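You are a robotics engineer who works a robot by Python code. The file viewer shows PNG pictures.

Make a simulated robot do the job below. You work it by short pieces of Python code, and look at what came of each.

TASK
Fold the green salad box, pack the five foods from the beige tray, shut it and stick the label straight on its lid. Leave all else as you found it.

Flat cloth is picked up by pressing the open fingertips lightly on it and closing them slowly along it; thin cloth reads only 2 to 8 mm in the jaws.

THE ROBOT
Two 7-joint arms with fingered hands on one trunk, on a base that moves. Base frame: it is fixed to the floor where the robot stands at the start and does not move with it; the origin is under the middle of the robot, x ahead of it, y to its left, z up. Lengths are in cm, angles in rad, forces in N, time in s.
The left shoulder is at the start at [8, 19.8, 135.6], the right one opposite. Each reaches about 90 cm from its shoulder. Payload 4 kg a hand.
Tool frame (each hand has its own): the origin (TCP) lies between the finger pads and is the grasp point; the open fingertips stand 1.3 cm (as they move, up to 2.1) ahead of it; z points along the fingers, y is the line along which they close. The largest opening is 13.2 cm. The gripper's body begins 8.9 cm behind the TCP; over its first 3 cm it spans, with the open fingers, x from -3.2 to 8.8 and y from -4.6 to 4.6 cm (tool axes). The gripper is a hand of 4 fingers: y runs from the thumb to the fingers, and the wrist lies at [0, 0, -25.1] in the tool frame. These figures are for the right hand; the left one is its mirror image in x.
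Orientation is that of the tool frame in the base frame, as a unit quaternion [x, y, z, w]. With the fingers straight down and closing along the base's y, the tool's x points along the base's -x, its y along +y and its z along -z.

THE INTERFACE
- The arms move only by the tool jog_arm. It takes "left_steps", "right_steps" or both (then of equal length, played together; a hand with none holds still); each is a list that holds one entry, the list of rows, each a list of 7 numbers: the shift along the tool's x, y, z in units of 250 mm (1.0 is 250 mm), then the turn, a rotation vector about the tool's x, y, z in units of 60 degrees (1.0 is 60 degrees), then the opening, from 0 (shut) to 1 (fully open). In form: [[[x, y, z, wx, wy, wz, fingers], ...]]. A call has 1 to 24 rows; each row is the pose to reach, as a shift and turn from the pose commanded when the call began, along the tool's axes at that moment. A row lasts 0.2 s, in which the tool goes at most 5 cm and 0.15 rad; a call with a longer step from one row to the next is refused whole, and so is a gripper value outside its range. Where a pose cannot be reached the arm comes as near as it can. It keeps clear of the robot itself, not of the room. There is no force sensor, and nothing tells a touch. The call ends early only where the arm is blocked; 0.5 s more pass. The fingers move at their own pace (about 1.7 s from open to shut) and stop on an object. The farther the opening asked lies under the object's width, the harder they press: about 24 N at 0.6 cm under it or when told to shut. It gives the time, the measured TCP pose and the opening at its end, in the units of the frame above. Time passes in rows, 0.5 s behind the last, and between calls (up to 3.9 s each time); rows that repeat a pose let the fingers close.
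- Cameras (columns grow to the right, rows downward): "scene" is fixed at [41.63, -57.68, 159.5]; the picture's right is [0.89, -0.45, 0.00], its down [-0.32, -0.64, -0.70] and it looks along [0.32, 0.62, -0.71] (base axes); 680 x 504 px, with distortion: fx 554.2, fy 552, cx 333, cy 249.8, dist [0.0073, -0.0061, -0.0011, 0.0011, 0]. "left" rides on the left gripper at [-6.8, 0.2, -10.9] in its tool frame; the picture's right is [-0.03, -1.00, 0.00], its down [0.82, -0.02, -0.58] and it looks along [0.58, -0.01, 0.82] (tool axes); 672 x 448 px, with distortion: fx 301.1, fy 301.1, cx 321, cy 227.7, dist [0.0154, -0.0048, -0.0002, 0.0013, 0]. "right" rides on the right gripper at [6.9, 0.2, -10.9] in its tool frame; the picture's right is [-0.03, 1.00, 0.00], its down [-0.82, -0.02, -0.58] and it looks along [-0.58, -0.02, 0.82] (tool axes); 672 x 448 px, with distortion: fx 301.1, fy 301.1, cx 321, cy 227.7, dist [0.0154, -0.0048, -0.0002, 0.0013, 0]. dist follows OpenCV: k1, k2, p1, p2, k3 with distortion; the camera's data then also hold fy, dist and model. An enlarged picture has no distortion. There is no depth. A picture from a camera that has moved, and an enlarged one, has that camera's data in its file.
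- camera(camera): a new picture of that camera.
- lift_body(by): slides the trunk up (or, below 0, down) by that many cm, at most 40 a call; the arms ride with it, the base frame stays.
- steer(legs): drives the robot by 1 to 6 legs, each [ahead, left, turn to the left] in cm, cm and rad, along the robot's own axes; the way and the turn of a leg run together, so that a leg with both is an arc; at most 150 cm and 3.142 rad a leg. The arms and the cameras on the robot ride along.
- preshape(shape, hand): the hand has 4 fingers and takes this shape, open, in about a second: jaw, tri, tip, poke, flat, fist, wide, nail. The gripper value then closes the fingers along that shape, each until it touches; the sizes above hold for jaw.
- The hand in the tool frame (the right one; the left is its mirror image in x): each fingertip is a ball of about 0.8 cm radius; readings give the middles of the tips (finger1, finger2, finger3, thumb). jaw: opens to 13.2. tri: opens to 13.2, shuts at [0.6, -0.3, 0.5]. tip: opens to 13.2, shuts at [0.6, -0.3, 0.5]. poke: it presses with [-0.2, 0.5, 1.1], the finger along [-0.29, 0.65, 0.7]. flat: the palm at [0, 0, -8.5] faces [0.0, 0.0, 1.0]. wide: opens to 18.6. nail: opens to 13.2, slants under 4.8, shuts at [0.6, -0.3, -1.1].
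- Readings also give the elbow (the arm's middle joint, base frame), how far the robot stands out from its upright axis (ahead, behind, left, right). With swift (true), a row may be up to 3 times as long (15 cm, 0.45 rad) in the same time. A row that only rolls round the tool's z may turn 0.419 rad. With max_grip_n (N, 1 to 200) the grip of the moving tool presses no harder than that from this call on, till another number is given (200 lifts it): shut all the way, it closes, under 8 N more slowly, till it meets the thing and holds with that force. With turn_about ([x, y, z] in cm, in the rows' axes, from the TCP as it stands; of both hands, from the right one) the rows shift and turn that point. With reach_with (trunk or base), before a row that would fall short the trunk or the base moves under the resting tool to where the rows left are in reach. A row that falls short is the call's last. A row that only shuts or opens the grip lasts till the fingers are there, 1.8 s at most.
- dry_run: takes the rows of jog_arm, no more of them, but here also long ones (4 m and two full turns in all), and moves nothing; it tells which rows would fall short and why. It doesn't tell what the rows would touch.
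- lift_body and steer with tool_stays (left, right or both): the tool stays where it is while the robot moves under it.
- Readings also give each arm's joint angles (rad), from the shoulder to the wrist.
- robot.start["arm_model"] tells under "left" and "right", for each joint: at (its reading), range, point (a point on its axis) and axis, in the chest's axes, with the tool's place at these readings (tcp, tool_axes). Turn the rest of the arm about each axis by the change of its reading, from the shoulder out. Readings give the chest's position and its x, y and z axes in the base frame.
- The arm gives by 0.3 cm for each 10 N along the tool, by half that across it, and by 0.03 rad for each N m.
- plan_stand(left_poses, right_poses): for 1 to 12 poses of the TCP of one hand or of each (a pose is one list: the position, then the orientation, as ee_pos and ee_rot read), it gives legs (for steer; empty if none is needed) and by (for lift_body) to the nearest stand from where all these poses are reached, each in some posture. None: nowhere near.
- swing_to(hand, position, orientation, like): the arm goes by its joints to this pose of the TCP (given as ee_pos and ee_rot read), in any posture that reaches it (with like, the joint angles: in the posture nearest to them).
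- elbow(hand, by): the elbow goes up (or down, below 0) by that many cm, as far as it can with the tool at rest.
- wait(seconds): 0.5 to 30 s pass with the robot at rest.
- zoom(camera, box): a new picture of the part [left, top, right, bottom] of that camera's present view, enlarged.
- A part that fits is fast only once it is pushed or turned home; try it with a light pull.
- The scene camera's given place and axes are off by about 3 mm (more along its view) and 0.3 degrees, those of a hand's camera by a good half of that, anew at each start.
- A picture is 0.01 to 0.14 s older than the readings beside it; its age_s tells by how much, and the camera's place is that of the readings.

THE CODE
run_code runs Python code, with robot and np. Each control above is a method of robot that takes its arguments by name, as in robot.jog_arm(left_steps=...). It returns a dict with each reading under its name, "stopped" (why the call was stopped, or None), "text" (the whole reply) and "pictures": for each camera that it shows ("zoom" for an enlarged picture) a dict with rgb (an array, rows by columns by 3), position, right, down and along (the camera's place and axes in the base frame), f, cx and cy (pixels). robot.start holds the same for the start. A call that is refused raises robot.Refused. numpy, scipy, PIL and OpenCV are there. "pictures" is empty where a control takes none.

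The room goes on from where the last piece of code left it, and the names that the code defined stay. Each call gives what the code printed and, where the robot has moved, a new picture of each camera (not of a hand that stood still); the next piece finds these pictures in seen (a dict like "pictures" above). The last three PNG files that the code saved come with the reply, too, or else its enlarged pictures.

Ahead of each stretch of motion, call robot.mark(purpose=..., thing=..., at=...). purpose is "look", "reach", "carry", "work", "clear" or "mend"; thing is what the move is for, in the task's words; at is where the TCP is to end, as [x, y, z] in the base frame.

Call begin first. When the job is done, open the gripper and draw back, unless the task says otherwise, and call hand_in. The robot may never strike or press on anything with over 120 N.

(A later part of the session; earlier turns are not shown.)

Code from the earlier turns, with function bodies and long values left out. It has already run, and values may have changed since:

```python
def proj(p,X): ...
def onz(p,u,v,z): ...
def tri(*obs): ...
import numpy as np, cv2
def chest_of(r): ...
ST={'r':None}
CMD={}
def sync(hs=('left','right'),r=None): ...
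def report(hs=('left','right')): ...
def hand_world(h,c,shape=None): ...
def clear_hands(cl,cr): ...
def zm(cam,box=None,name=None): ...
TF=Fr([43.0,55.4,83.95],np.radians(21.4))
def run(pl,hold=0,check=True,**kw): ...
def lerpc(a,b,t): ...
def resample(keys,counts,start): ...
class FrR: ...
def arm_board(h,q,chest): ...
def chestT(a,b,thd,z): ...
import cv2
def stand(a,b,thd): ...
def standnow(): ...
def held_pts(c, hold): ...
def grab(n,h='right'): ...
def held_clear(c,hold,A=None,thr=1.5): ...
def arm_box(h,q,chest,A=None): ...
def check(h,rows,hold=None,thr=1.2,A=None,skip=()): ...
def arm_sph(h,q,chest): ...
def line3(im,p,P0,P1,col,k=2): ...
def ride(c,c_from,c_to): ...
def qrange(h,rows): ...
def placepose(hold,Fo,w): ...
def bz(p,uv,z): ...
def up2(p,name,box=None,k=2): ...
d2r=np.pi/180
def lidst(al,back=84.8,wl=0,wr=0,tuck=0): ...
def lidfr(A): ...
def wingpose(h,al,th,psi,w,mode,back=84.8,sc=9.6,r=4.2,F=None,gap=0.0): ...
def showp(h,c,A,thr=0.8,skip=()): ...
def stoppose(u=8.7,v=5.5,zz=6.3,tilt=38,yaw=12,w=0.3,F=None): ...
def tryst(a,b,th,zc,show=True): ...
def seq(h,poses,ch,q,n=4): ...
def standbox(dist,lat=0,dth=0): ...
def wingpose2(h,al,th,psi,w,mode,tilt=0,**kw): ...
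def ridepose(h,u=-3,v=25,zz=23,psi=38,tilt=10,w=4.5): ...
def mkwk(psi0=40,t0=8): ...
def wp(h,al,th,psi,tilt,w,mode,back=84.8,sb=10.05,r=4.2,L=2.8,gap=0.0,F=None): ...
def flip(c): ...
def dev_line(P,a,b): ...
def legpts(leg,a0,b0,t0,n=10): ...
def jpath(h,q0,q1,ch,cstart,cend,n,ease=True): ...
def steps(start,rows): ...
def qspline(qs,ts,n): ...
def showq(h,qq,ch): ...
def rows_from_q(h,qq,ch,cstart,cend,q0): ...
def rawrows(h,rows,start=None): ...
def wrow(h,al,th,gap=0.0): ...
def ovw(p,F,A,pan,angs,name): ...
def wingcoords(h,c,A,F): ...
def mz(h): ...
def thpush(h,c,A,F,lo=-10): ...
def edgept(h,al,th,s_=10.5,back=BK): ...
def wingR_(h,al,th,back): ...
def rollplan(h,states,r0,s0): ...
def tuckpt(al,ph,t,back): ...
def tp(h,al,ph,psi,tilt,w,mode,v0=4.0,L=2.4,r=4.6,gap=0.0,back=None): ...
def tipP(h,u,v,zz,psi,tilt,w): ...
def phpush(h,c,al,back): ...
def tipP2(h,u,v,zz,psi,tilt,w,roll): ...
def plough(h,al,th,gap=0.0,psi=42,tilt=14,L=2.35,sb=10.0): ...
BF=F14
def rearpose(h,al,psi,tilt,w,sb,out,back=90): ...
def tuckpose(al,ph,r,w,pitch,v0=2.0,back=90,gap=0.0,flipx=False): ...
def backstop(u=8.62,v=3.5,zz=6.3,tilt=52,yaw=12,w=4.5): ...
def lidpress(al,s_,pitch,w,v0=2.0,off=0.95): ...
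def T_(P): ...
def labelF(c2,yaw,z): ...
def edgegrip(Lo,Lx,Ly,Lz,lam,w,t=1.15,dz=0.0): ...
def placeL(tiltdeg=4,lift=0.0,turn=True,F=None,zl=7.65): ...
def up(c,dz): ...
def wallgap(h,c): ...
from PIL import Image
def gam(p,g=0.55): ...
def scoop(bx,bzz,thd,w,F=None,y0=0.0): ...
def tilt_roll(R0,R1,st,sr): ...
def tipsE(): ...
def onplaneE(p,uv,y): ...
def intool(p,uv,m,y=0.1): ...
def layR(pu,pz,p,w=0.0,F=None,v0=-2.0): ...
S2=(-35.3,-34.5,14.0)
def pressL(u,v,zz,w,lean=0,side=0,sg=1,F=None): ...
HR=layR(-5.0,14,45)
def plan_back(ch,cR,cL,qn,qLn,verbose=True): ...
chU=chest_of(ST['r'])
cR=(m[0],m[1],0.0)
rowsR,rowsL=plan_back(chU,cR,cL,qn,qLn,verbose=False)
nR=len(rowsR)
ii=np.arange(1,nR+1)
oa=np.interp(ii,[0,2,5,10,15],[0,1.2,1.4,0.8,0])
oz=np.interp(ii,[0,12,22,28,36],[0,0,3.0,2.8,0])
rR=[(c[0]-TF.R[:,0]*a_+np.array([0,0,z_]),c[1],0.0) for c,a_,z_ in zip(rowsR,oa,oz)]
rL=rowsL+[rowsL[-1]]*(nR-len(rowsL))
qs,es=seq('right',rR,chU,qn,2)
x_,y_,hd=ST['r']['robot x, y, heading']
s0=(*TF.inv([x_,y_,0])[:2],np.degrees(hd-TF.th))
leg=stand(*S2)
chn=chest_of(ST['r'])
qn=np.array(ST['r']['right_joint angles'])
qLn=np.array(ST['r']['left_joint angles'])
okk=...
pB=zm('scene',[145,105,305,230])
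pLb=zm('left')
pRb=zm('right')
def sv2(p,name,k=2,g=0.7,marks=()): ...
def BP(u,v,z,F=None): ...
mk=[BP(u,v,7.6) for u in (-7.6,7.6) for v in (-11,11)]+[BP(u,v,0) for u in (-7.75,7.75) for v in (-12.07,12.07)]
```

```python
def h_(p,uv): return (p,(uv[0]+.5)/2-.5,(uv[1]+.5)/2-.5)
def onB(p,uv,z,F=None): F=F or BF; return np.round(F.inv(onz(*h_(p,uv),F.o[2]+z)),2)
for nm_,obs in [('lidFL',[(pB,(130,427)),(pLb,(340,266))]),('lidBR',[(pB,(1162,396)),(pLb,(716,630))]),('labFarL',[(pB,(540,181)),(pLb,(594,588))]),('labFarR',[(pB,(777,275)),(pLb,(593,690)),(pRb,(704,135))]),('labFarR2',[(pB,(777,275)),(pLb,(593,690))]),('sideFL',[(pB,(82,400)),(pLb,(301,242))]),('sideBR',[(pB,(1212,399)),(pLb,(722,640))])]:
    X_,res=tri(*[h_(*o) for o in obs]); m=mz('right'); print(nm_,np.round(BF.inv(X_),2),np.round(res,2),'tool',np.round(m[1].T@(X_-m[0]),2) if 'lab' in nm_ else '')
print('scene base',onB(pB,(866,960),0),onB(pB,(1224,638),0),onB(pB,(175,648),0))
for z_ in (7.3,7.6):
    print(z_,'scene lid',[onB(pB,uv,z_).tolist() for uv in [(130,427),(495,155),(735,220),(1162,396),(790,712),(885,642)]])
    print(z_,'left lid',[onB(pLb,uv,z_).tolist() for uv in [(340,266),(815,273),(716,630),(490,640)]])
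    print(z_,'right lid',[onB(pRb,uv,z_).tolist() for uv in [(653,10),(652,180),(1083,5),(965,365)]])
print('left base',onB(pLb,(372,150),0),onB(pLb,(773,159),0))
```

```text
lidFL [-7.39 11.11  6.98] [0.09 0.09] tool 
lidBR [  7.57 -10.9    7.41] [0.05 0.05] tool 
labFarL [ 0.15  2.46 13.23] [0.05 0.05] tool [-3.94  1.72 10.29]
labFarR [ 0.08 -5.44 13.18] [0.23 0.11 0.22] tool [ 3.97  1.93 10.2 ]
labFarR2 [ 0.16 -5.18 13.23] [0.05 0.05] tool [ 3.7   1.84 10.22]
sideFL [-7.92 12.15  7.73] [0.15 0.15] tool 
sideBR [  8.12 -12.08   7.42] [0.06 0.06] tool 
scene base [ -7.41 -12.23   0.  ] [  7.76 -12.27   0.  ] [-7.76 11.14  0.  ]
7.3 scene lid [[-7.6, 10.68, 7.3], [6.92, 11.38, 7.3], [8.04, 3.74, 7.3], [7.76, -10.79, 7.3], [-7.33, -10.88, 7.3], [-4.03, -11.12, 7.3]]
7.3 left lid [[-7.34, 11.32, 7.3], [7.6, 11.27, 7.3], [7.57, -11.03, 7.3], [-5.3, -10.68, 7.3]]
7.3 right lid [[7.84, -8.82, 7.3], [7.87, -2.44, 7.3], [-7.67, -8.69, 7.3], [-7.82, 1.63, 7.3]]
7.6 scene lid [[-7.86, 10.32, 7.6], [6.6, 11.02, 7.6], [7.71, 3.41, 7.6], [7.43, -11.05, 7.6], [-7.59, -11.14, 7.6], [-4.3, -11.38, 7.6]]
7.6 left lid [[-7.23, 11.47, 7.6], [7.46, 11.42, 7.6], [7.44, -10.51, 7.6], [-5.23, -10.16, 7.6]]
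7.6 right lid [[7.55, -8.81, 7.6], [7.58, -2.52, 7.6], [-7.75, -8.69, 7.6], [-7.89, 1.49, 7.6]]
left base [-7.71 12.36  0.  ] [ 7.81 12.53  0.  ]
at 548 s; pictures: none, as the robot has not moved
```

```python
from scipy.optimize import minimize
ZL=7.33; UC,VC=0.1,-1.9; LL=11.35; RW=LL/3
def labshape(pz,p):
    """pinch pz over the lid, tab at p (deg): returns link angles and the far edge's (du, z)"""
    a1=p*d2r; h1=np.array([2.3*np.cos(a1),pz-2.3*np.sin(a1)])
    def pts(a): 
        h2=h1+RW*np.array([np.cos(a[0]),-np.sin(a[0])]); return h2,h2+RW*np.array([np.cos(a[1]),-np.sin(a[1])])
    def E(a):
        h2,e=pts(a); return 10.25*((a[0]-a1)**2+(a[1]-a[0])**2)+(h1[1]+h2[1])/2+(h2[1]+e[1])/2
    r_=minimize(E,[0.1,0.0],constraints=[{'type':'ineq','fun':lambda a:pts(a)[0][1]},{'type':'ineq','fun':lambda a:pts(a)[1][1]}],method='SLSQP')
    return np.degrees(r_.x),pts(r_.x)[1]
m=mz('right'); CMD['right']=(m[0],m[1],0.0); qn=np.array(ST['r']['right_joint angles']); chn=chest_of(ST['r'])
mL=mz('left'); CMD['left']=(mL[0],mL[1],0.0)
plan=[(12.6,44,None),(10.9,43,None),(9.4,42,None),(8.3,42,6.25),(7.5,42,6.2),(6.8,42.5,6.15),(6.0,43,6.1),(5.2,44,6.05),(4.4,45,6.0),(3.6,46.5,5.95),(2.9,48,5.9),(2.3,49.3,5.83),(1.95,50,5.78)]
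pu0=BF.inv(m[0]+m[1][:,2]*0.5); rows=[]; put=6.25-labshape(8.3,42)[1][0]
for i,(pz,p_,far) in enumerate(plan):
    a_,e_=labshape(pz,p_)
    pu=far-e_[0] if far else pu0[0]+(put-pu0[0])*[0.4,0.75,0.95][i]
    c=layR(pu,pz,p_,0.0,v0=VC-0.08)
    if i<2: c2=lerpc(CMD['right'],c,[0.45,0.85][i]); c=(c[0]+BF.R[:,1]*(pu0[1]-VC)*[0.55,0.15][i],c2[1],0.0)
    rows.append(c); print(pz,p_,round(pu,2),np.round(a_),np.round([pu+e_[0],e_[1]],2),clear_hands(CMD['left'],c)[0])
X_,rad,nm=hand_world('right',rows[-1]); zz=np.array([BF.inv(x) for x in X_]); o={}
for z_,r_,n_ in zip(zz,rad,nm):
    if z_[0]>-9.3: o[n_]=min(o.get(n_,99),round(float(z_[2]-r_),2))
print(o,[np.round(z_,1).tolist() for z_,n_ in zip(zz,nm) if n_ in('dist+','mid+')][:8])
qs,es=seq('right',rows,chn,qn,2); print(steps(CMD['right'],rows),es.max(),np.round(qs.min(0),2),np.round(qs.max(0),2))
```

```text
12.6 44 -3.16 [56. 58.] [2.61 4.65] 8.5
10.9 43 -1.16 [55. 58.] [4.71 3.04] 8.5
9.4 42 -0.02 [54. 57.] [5.96 1.62] 8.4
8.3 42 0.27 [54. 57.] [6.25 0.52] 8.5
7.5 42 -0.17 [51. 53.] [6.2 0. ] 8.5
6.8 42.5 -1.0 [45. 43.] [6.15 0.  ] 8.4
6.0 43 -1.7 [39. 33.] [6.1 0. ] 8.3
5.2 44 -2.23 [34. 24.] [6.05 0.  ] 8.3
4.4 45 -2.61 [28. 15.] [6. 0.] 8.3
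3.6 46.5 -2.86 [23.  6.] [5.95 0.  ] 8.3
2.9 48 -3.01 [18. -0.] [5.9 0. ] 8.3
2.3 49.3 -3.2 [ 8. -0.] [5.83 0.  ] 8.3
1.95 50 -3.26 [ 3. -0.] [5.78 0.  ] 8.3
{'mid+': 8.02, 'dist+': 7.99, 'tip+': 7.97, 'prox-': 14.47, 'mid-': 11.14, 'dist-': 10.06, 'tip-': 8.99, 'palm': 17.5} [[-9.5, -3.8, 10.2], [-8.4, -3.8, 9.8], [-7.3, -3.8, 9.4], [-6.2, -3.8, 9.0], [-6.2, -3.8, 9.0], [-5.0, -3.8, 8.9], [-9.5, -0.2, 10.2], [-8.4, -0.2, 9.8]]
[2.73 0.03] 0.004930675653937389 [-0.73 -0.41  0.41  1.82 -0.11 -1.87 -1.94] [-0.66 -0.35  0.57  1.98  0.04 -1.58 -1.87]
at 548 s; pictures: none, as the robot has not moved
```

```python
robot.mark(purpose='carry',thing='label',at=[float(x) for x in rows[-1][0]])
run({'right':rows})
pB=zm('scene',[145,105,305,230]); pLb=zm('left'); pRb=zm('right')
LW=7.62
mkL=[BP(UC+u,VC+v,ZL) for u in (-LL/2,-LL/6,LL/2) for v in (-LW/2,LW/2)]
sv2(pB,'z1.png',2,0.9,mkL); sv2(pLb,'z2.png',2,0.9,mkL); sv2(pRb,'z3.png',2,0.9,mkL)
```

```text
left box [ 1.05 11.74 15.44] meas-cmd [-0.   -0.04  0.  ] rot [ 0.06 -0.1   0.01] w 0.02 q [-0.15  0.03  0.65  1.41  1.19 -2.57 -1.96]
right box [-3.57 -2.05  9.67] meas-cmd [ 0.02 -0.07  0.01] rot [-0.02 -0.18 -0.  ] w 0.0 q [-0.69 -0.39  0.43  1.81 -0.01 -1.61 -1.88]
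t 551.1 chest [22.59, 9.89, 140.22] stopped None
at 551 s; pictures: scene, right, z1.png, z2.png, z3.png
```

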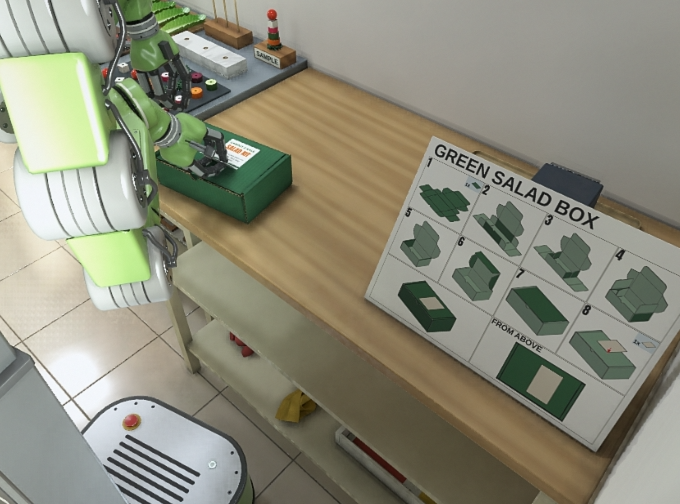

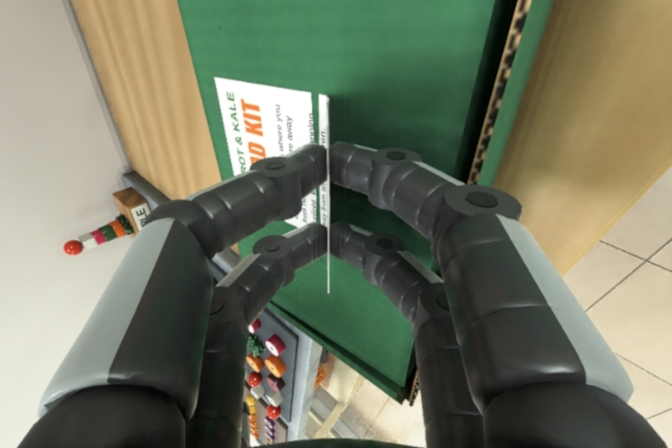

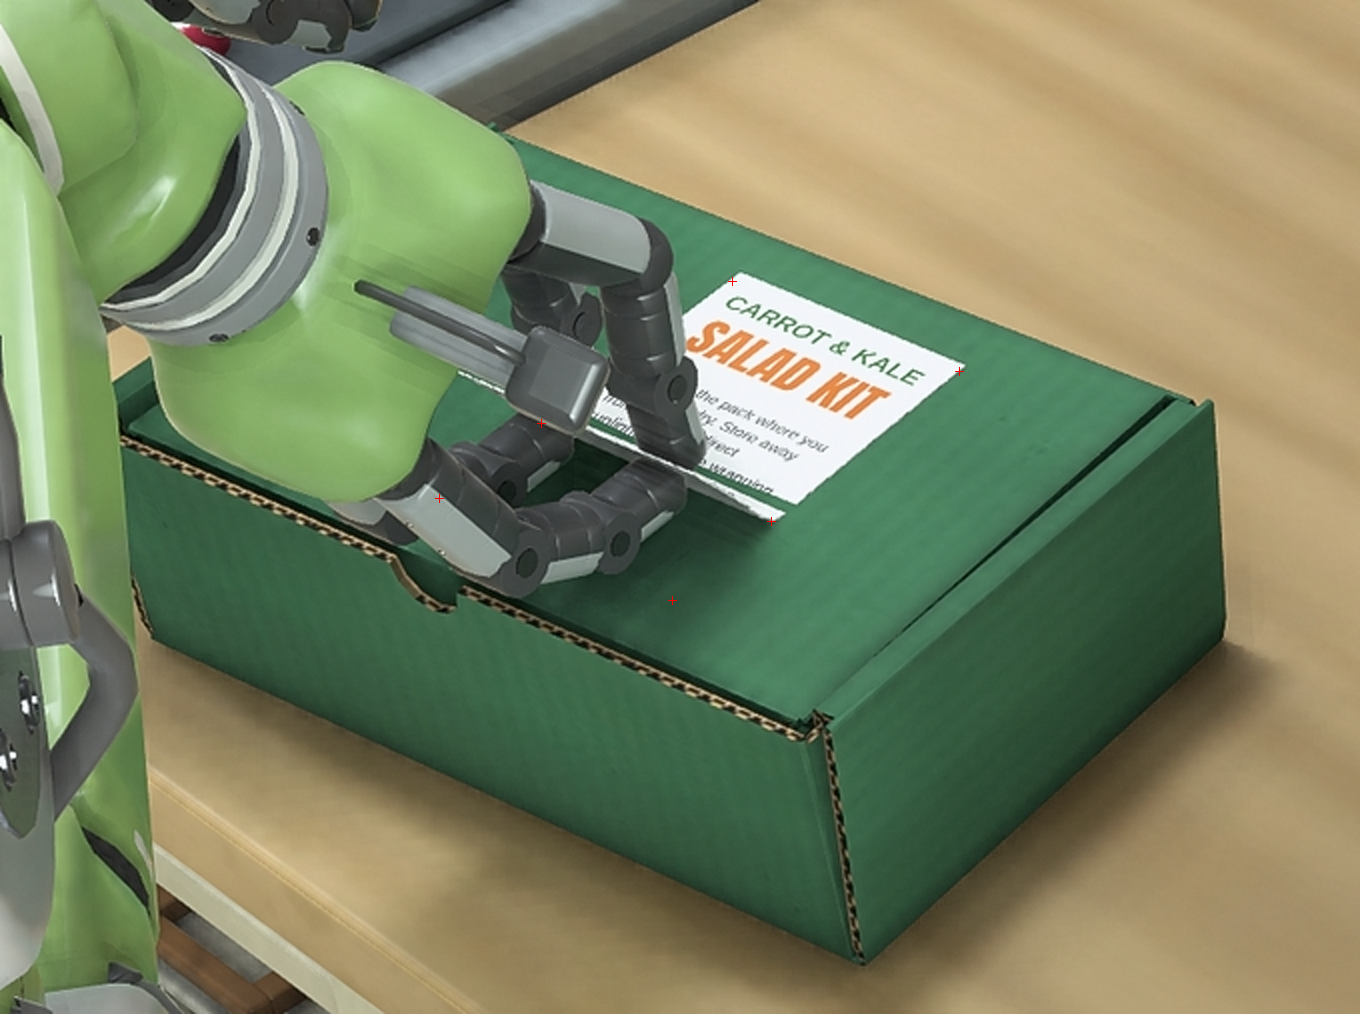

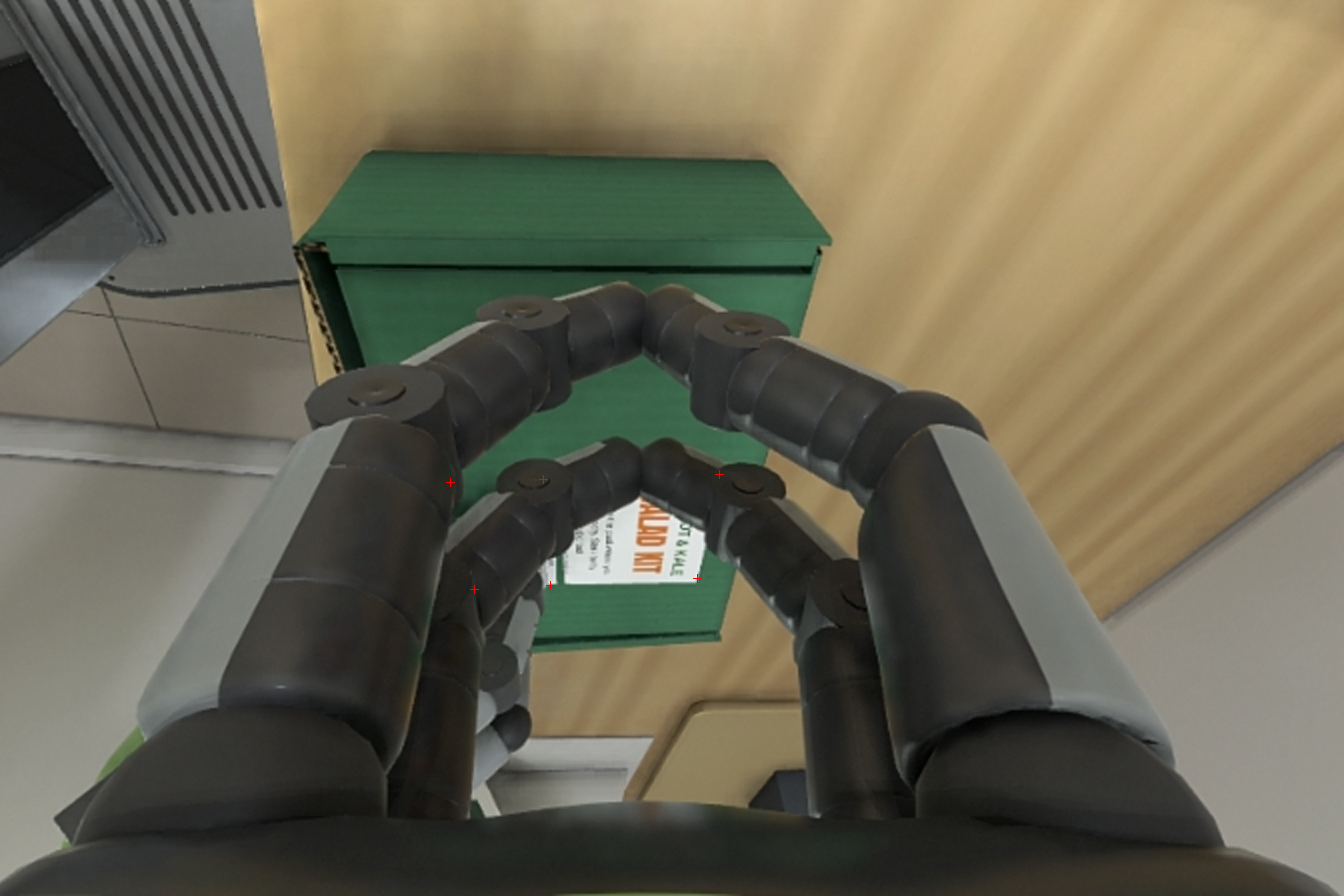

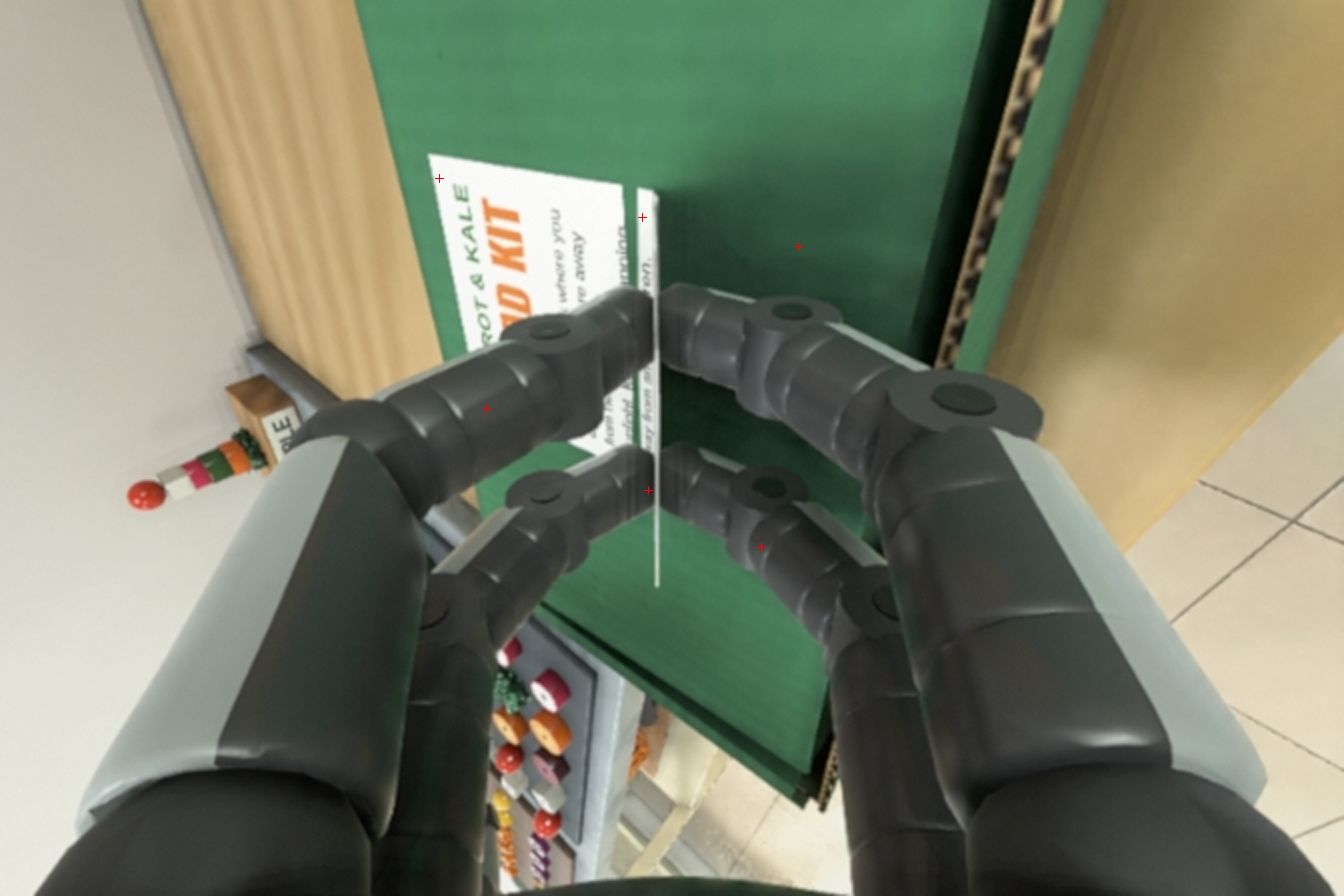

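```python
z_=7.45
A1=[onB(pB,uv,z_) for uv in [(738,272),(966,366),(800,502),(505,135),(1165,397)]]; print(np.round(A1,2).tolist())
ang=lambda a,b: round(float(np.degrees(np.arctan2(*(b-a)[[1,0]]))),1)
print('scene far edge',ang(A1[1],A1[0]),'right edge',ang(A1[2],A1[1]),'lid back',ang(A1[4],A1[3]))
A2=[onB(pRb,uv,z_) for uv in [(429,154),(622,184),(465,350),(356,0),(442,355),(990,0),(910,365)]]; print(np.round(A2,2).tolist())
print('right cam: right edge',ang(A2[1],A2[0]),'far edge',ang(A2[0],A2[2]),'lid back',ang(A2[3],A2[4]),'lid front',ang(A2[5],A2[6]))
X_,res=tri(h_(pB,(966,366)),h_(pLb,(697,583))); print(np.round(BF.inv(X_),2),res)
mL=mz('left'); CMD['left']=(mL[0],mL[1],0.0); qLn=np.array(ST['r']['left_joint angles']); chn=chest_of(ST['r'])
lean=16; zt=0.8+0.8*np.sin(lean*d2r)+0.15   # fingertip just touching
PA=lambda dz: pressL(3.45,VC+0.85,zt+dz,0.0,lean,0,-1)
k1=pressL(3.6,5.5,6.5,0.0,6,4,-1); k2=pressL(3.7,0.5,4.2,0.0,14,1,-1)
rowsL=resample([k1,k2,PA(1.3),PA(0.3),PA(-0.55)],[3,3,2,1,2],CMD['left'])
qs,es=seq('left',rowsL,chn,qLn,2); print(steps(CMD['left'],rowsL),es.max(),np.round(qs.min(0),2),np.round(qs.max(0),2),[clear_hands(c,mz('right'))[0] for c in rowsL])
c=rowsL[-1]; print([np.round(BF.inv(c[0]+c[1]@np.array([x,y,0.5])),2).tolist() for x in (1.8,-1.8) for y in (0.8,-0.8)])
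```

```text
[[6.02, 1.91, 7.45], [5.91, -5.85, 7.45], [-0.94, -5.95, 7.45], [7.66, 11.65, 7.45], [7.6, -11.01, 7.45]]
scene far edge 89.2 right edge 0.8 lid back 89.8
[[5.85, -6.34, 7.45], [-1.36, -6.35, 7.45], [6.16, -0.31, 7.45], [7.77, -9.8, 7.45], [7.73, 0.34, 7.45], [-7.86, -9.21, 7.45], [-8.05, -4.09, 7.45]]
right cam: right edge 0.1 far edge 87.1 lid back 90.2 lid front 92.1
[ 5.78 -5.93  7.52] [0.03674151193973856, 0.03674151193974919]
[2.27 0.07] 0.008710530517558468 [-0.43  0.12  0.15  0.68  0.95 -2.64 -1.95] [-0.21  0.75  0.64  1.27  1.2  -2.33 -1.81] [6.5, 4.9, 3.8, 2.6, 2.0, 2.0, 2.0, 1.7, 1.6, 1.5, 1.4]
[[2.68, -2.85, 8.17], [4.22, -2.85, 7.73], [2.68, 0.75, 8.17], [4.22, 0.75, 7.73]]
at 551 s; pictures: none, as the robot has not moved
```

```python
robot.mark(purpose='work',thing='label: press it on the lid',at=[float(x) for x in rowsL[-1][0]])
run({'left':rowsL})
def tipsBF(h):
    m=mz(h); print(h,[np.round(BF.inv(m[0]+m[1]@np.array(t_)),2).tolist() for t_ in ST['r'][h+'_fingertips']],ST['r'][h+'_fingertips'])
tipsBF('left')
pB=zm('scene',[145,105,305,230]); sv2(pB,'z1.png',2,0.9,mkL)
```

```text
left box [ 3.92 -1.09  8.92] meas-cmd [ 0.33 -0.04  0.49] rot [ 0.07 -0.45 -0.19] w 0.02 q [-0.43  0.74  0.18  0.66  0.95 -2.33 -1.94]
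right box [-3.62 -2.06  9.65] meas-cmd [-0.03 -0.08 -0.01] rot [ 0.03 -0.28  0.02] w 0.0 q [-0.69 -0.39  0.43  1.81 -0.02 -1.6  -1.88]
t 553.6 chest [22.51, 9.8, 140.15] stopped None
left [[3.11, 0.73, 8.56], [3.19, -2.86, 8.66], [4.31, -2.85, 8.53], [4.13, 0.71, 8.42]] [[-1.81, 0.69, 0.57], [1.78, 0.63, 0.44], [1.76, -0.49, 0.27], [-1.8, -0.33, 0.43]]
at 554 s; pictures: scene, left, z1.png
```

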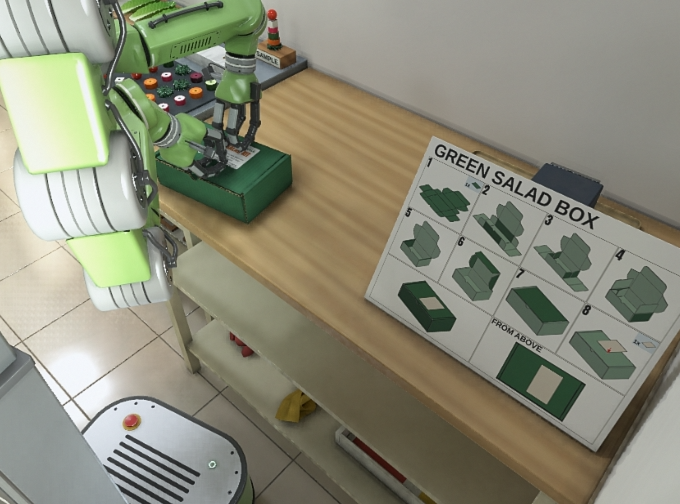

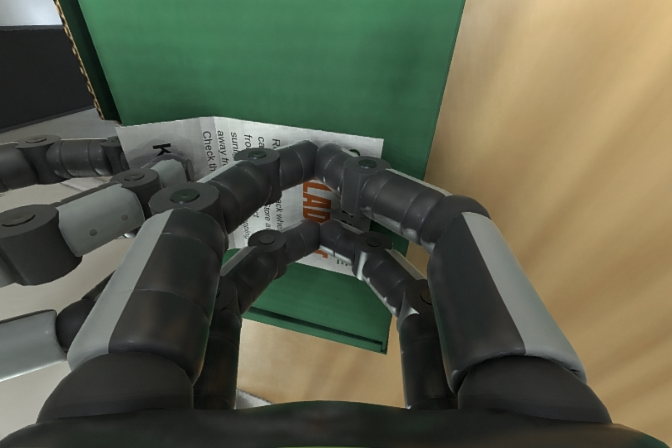

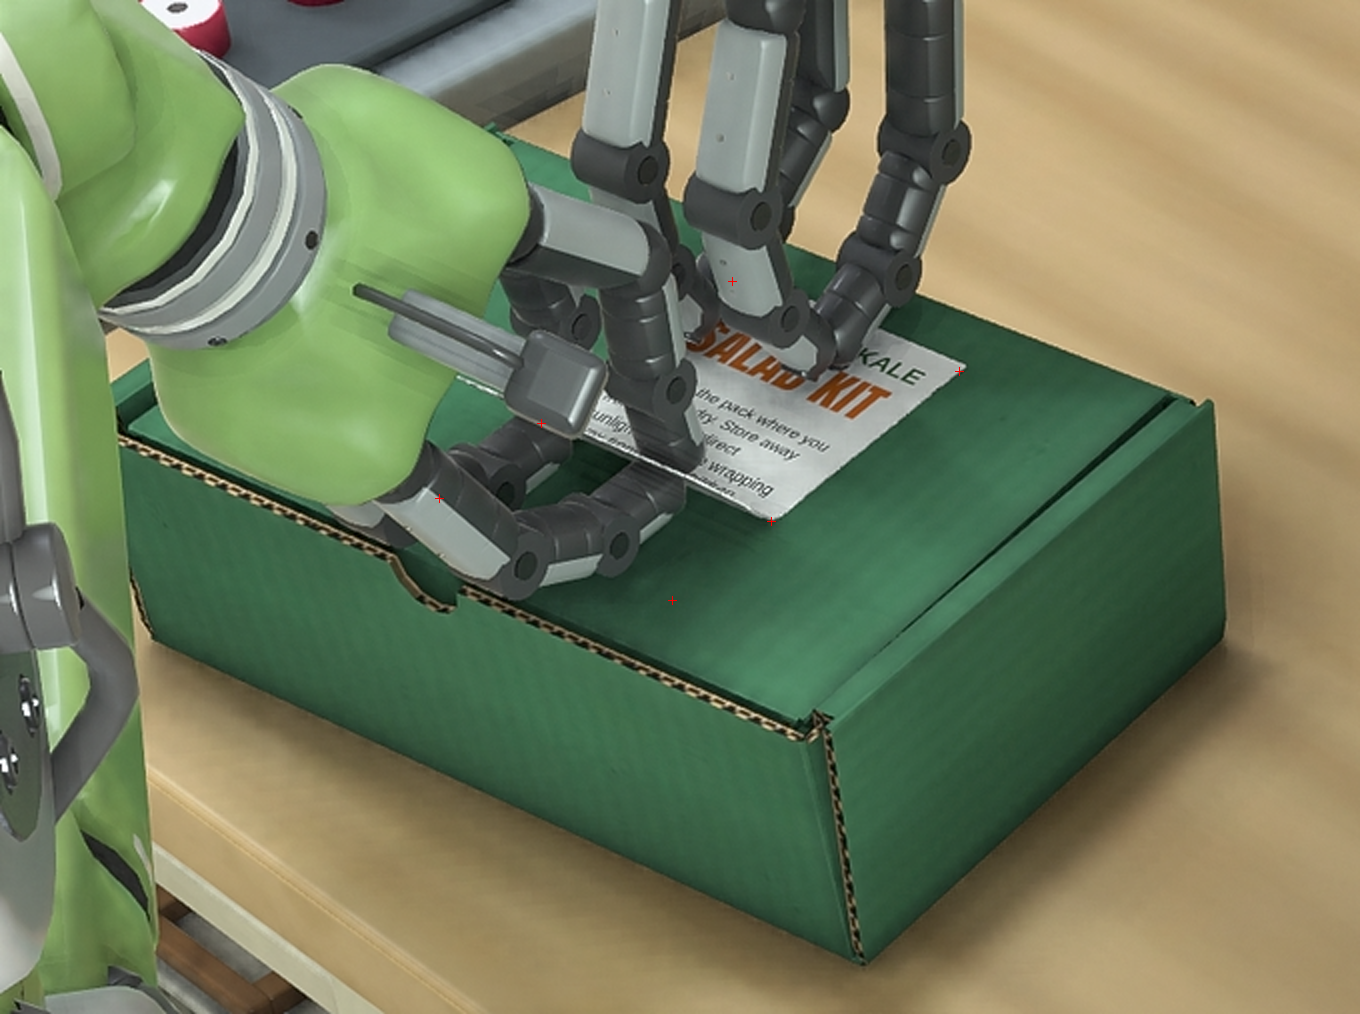

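```python
c0=CMD['right']; qn=np.array(ST['r']['right_joint angles']); chn=chest_of(ST['r'])
def sh(c,du,dv,dz,w): return (c[0]+BF.R@np.array([du,dv,dz]),c[1],w)
rel_=[sh(c0,0,0,0.05,0.7),sh(c0,-0.1,0,0.25,1.1),sh(c0,-0.7,0,0.75,1.8),sh(c0,-1.8,0,1.25,2.6),sh(c0,-3.2,-0.3,1.9,3.4),sh(c0,-4.6,-1.4,3.2,4.2)]
def blocked(h,c,q,ch,X):
    o=np.array(pB['position']); P1,r1,_=hand_world(h,c); P2,r2,_=arm_sph(h,q,ch); P_=np.vstack([P1,P2]); r_=np.r_[r1,r2]
    d=(X-o)/np.linalg.norm(X-o); t=np.clip((P_-o)@d,0,np.linalg.norm(X-o)); return round(float((np.linalg.norm(P_-o-np.outer(t,d),axis=1)-r_).min()),1)
Lrow1=pressL(-1.6,VC-0.85,0.6,2.2,-1.5,0,-1)
for u,v,z,p_ in [(-12,-6,14,50),(-11,-14,13,55),(-13,-10,10,50),(-10,-20,16,55),(-13,-16,8,55),(-14,-22,8,60)]:
    c=layR(u,z,p_,6.0,v0=v); qs,es=seq('right',[rel_[-1],c],chn,qn,8)
    print((u,v,z,p_),np.round(qs[-1],2),round(es.max(),2),clear_hands(Lrow1,c),[blocked('right',c,qs[-1],chn,X_) for X_ in (BP(-5.5,1.9,7.5),BP(-5.5,-5.8,7.5),BP(5.9,1.9,7.5),BP(5.9,-5.8,7.5))])
print([clear_hands(mz('left'),c)[0] for c in rel_])
for c in rel_:
    X_,rad,nm=hand_world('right',c); zz=np.array([BF.inv(x) for x in X_]); print(round(float(min(z_[2]-r_ for z_,r_ in zip(zz,rad) if z_[0]>-9.3)),2),end=' ')
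```

```text
(-12, -6, 14, 50) [-0.86 -0.68  0.67  2.2   0.17 -2.14 -1.66] 0.0 (1.8, 'palm', 'tip-') [0.9, 4.8, 4.6, 8.6]
(-11, -14, 13, 55) [-0.43 -0.8   0.64  2.32  0.36 -1.99 -2.04] 0.0 (5.4, 'wrist', 'prox-') [-0.6, -0.2, -0.9, 2.4]
(-13, -10, 10, 50) [-0.77 -0.8   0.53  2.28  0.07 -1.85 -1.78] 0.0 (4.0, 'palm', 'tip-') [-1.3, 2.3, 1.1, 5.5]
(-10, -20, 16, 55) [-0.05 -0.83  0.72  2.38  0.59 -2.04 -2.33] 0.0 (9.2, 'wrist', 'prox-') [2.3, 1.3, -0.8, 0.1]
(-13, -16, 8, 55) [-0.38 -0.88  0.48  2.35  0.23 -1.68 -2.17] 0.0 (8.5, 'palm', 'dist-') [-1.8, -1.7, -0.3, 1.3]
(-14, -22, 8, 60) [ 0.08 -0.91  0.51  2.38  0.52 -1.74 -2.58] 0.0 (14.2, 'palm', 'mid-') [-1.8, -1.4, -1.0, -0.1]
[1.5, 1.5, 1.8, 2.7, 3.8, 4.8]
7.79 7.86 8.14 8.38 8.77 13.54
at 554 s; pictures: none, as the robot has not moved
```

```python
for u,v,z,p_ in [(0,-22,14,70),(3,-24,16,70),(5,-24,18,65),(2,-22,20,60),(6,-26,20,65),(-2,-20,20,55),(8,-24,22,55)]:
    c=layR(u,z,p_,8.0,v0=v); mid=layR(-7.5,8.5,53,5.0,v0=-10); ks_=resample([mid,c],[3,7],rel_[-1]); qs,es=seq('right',rel_+ks_,chn,qn,3)
    print((u,v,z,p_),np.round(qs[-1],2),np.round(qs[:,1].min(),2),round(es.max(),2),min(clear_hands(mz('left'),k)[0] for k in ks_),[blocked('right',c,qs[-1],chn,X_) for X_ in (BP(-5.5,1.9,7.5),BP(-5.5,-5.8,7.5),BP(5.9,1.9,7.5),BP(5.9,-5.8,7.5))],arm_board('right',qs[-1],chn),steps(rel_[-1],ks_))
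```

```text
(0, -22, 14, 70) [ 0.1  -0.41  0.98  1.71  0.98 -2.5  -2.15] -0.64 0.01 4.6 [-3.4, 0.6, -0.6, 2.1] (21.1, 'wr') [2.48 0.04]
(3, -24, 16, 70) [ 0.16 -0.3   1.03  1.58  1.04 -2.55 -2.16] -0.64 0.01 4.6 [-3.7, -0.0, -2.4, 1.6] (19.3, 'wr') [2.73 0.04]
(5, -24, 18, 65) [ 0.16 -0.26  0.99  1.62  0.98 -2.47 -2.21] -0.64 0.01 4.6 [-4.0, -0.1, -2.2, 1.6] (19.8, 'wr') [3.02 0.03]
(2, -22, 20, 60) [ 0.1  -0.4   1.02  1.81  0.93 -2.44 -2.19] -0.64 0.01 4.6 [-2.7, 1.4, 0.2, 4.1] (23.2, 'wr') [2.74 0.02]
(6, -26, 20, 65) [ 0.21 -0.21  1.05  1.54  1.05 -2.53 -2.21] -0.64 0.01 4.6 [-4.1, -0.8, -2.6, 1.2] (19.2, 'wr') [3.42 0.03]
(-2, -20, 20, 55) [ 0.01 -0.56  0.94  2.06  0.78 -2.3  -2.23] -0.64 0.01 4.6 [-0.5, 3.4, 3.3, 3.3] (26.4, 'wr') [2.48 0.02]
(8, -24, 22, 55) [ 0.16 -0.2   0.92  1.71  0.88 -2.31 -2.33] -0.64 0.01 4.6 [-4.3, -0.4, -2.3, 1.8] (21.2, 'wr') [3.56 0.02]
at 554 s; pictures: none, as the robot has not moved
```

```python
PARKR=layR(-2,20,55,8.0,v0=-20); mid=layR(-6.3,8.5,52,5.0,v0=-9.5); ks_=resample([mid,PARKR],[3,5],rel_[-1]); rowsR=[rel_[0]]+rel_+ks_
qs,es=seq('right',rowsR,chn,qn,3); print(qs[:,1].min(),es.max(),min(clear_hands(mz('left'),k)[0] for k in ks_),steps(c0,rowsR))
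robot.mark(purpose='clear',thing='label',at=[float(x) for x in PARKR[0]])
run({'right':rowsR})
pB=zm('scene',[145,105,305,230]); sv2(pB,'z1.png',2,0.9,mkL); pLb=zm('left'); sv2(pLb,'z2.png',2,0.9,mkL)
```

```text
-0.6134885810049465 0.006439488517902914 4.3 [3.23 0.01]
left box [ 3.7  -1.28  8.89] meas-cmd [ 0.11 -0.23  0.46] rot [ 0.32 -0.17 -0.12] w 0.02 q [-0.43  0.74  0.18  0.66  0.95 -2.33 -1.94]
right box [ -2.41 -20.21  27.61] meas-cmd [-0.12 -0.21 -0.13] rot [-0.06 -0.15  0.24] w 8.15 q [ 0.02 -0.56  0.91  2.08  0.79 -2.3  -2.24]
t 557.8 chest [22.46, 9.74, 140.24] stopped None
at 559 s; pictures: scene, right, z1.png, z2.png
```

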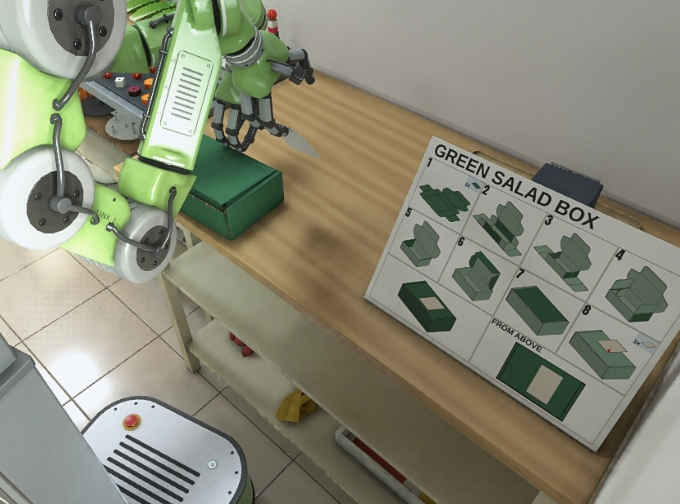

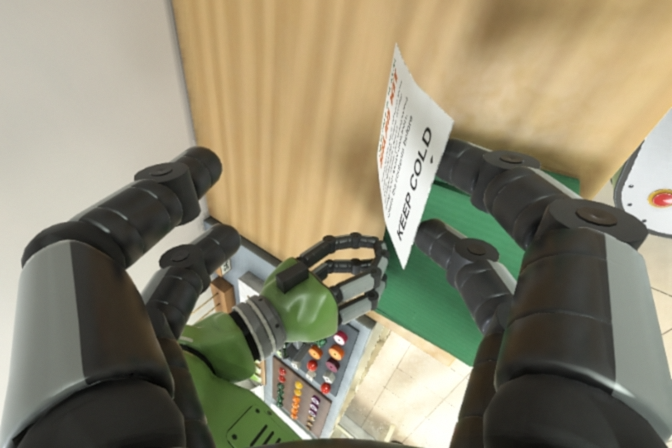

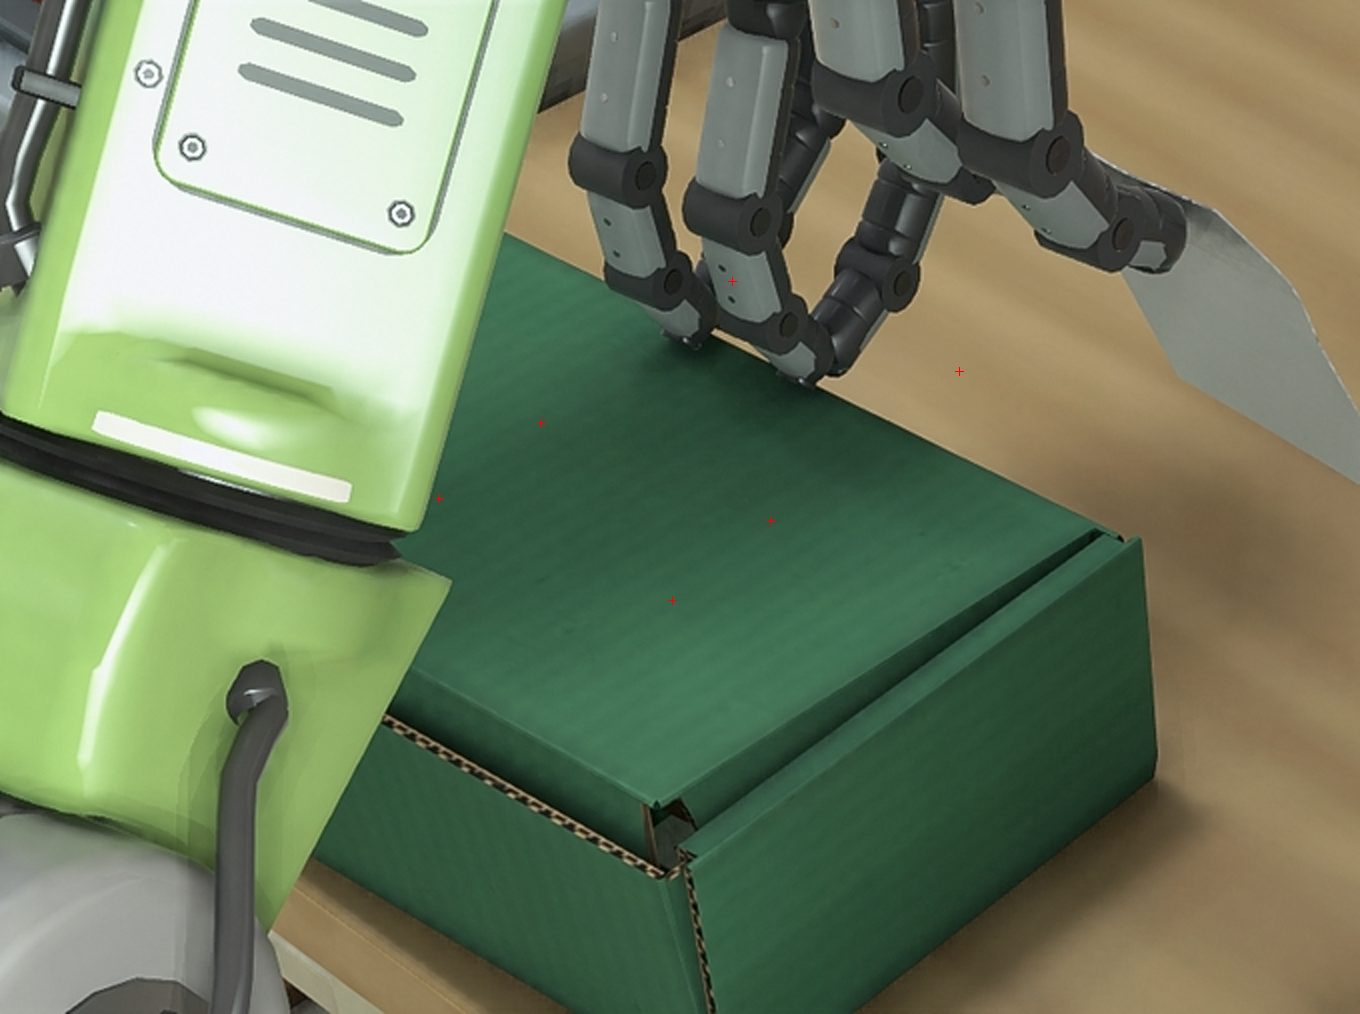

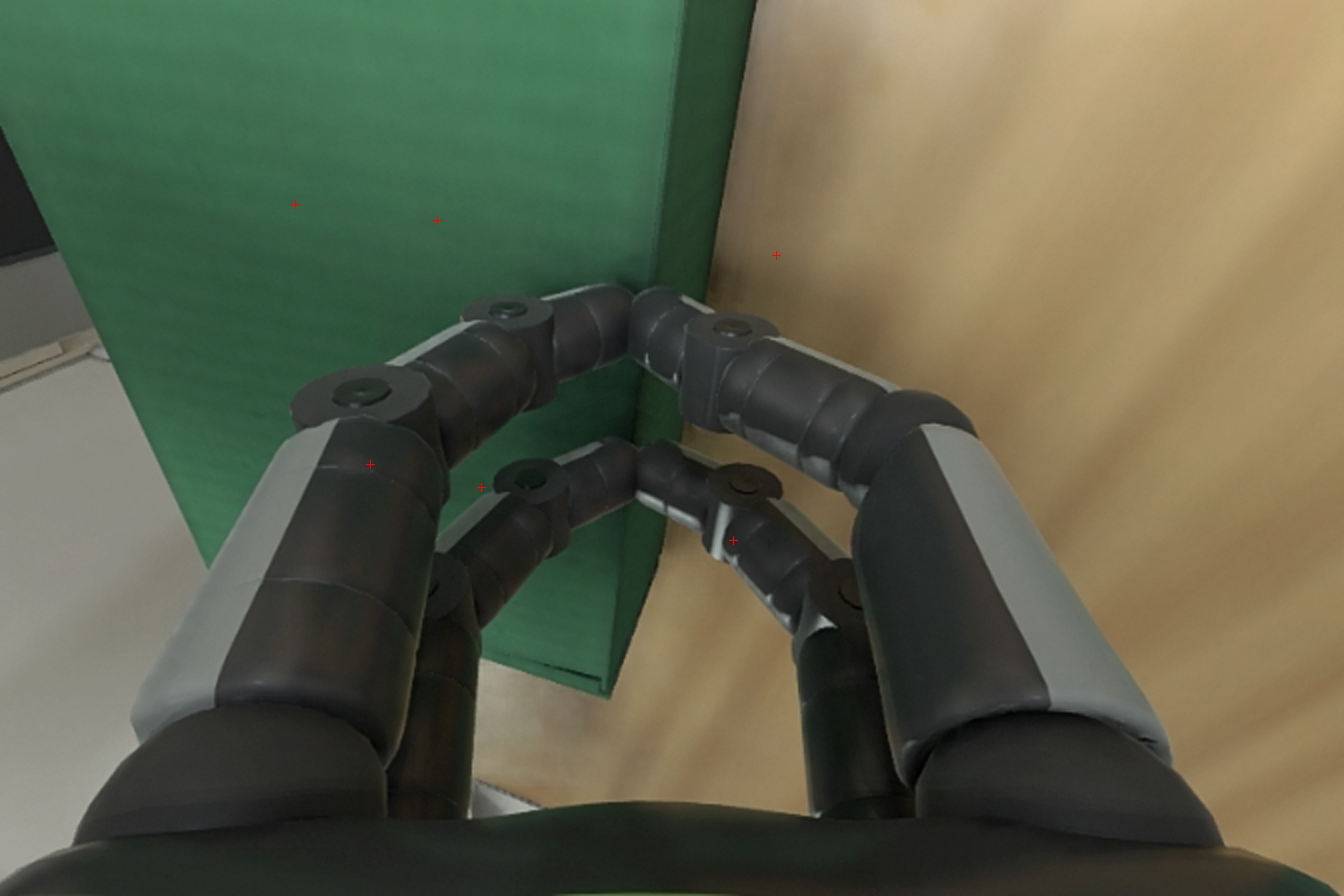

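```python
pa=zm('right',[350,30,560,290]); pb=zm('right',[390,110,490,260])
print(pa['rgb'].shape,pb['rgb'].shape)
sv2(pa,'z1.png',2,0.8); sv2(pb,'z2.png',2,0.7)
pc=zm('scene',[250,100,340,170]); sv2(pc,'z3.png',2,0.7)
tipsBF('right'); tipsBF('left')
```

```text
(448, 672, 3) (448, 672, 3)
right [[-6.49, -22.02, 24.12], [-6.08, -18.42, 24.47], [1.65, -18.44, 29.9], [1.81, -21.95, 29.97]] [[1.79, 5.36, 0.5], [-1.81, 4.8, 0.46], [-1.75, -4.64, 0.47], [1.76, -4.8, 0.5]]
left [[2.73, 0.61, 8.52], [2.9, -3.1, 8.62], [3.99, -3.08, 8.41], [3.79, 0.52, 8.32]] [[-1.89, 0.83, 0.63], [1.82, 0.7, 0.47], [1.8, -0.41, 0.37], [-1.8, -0.24, 0.53]]
at 559 s; pictures: z1.png, z2.png, z3.png
```

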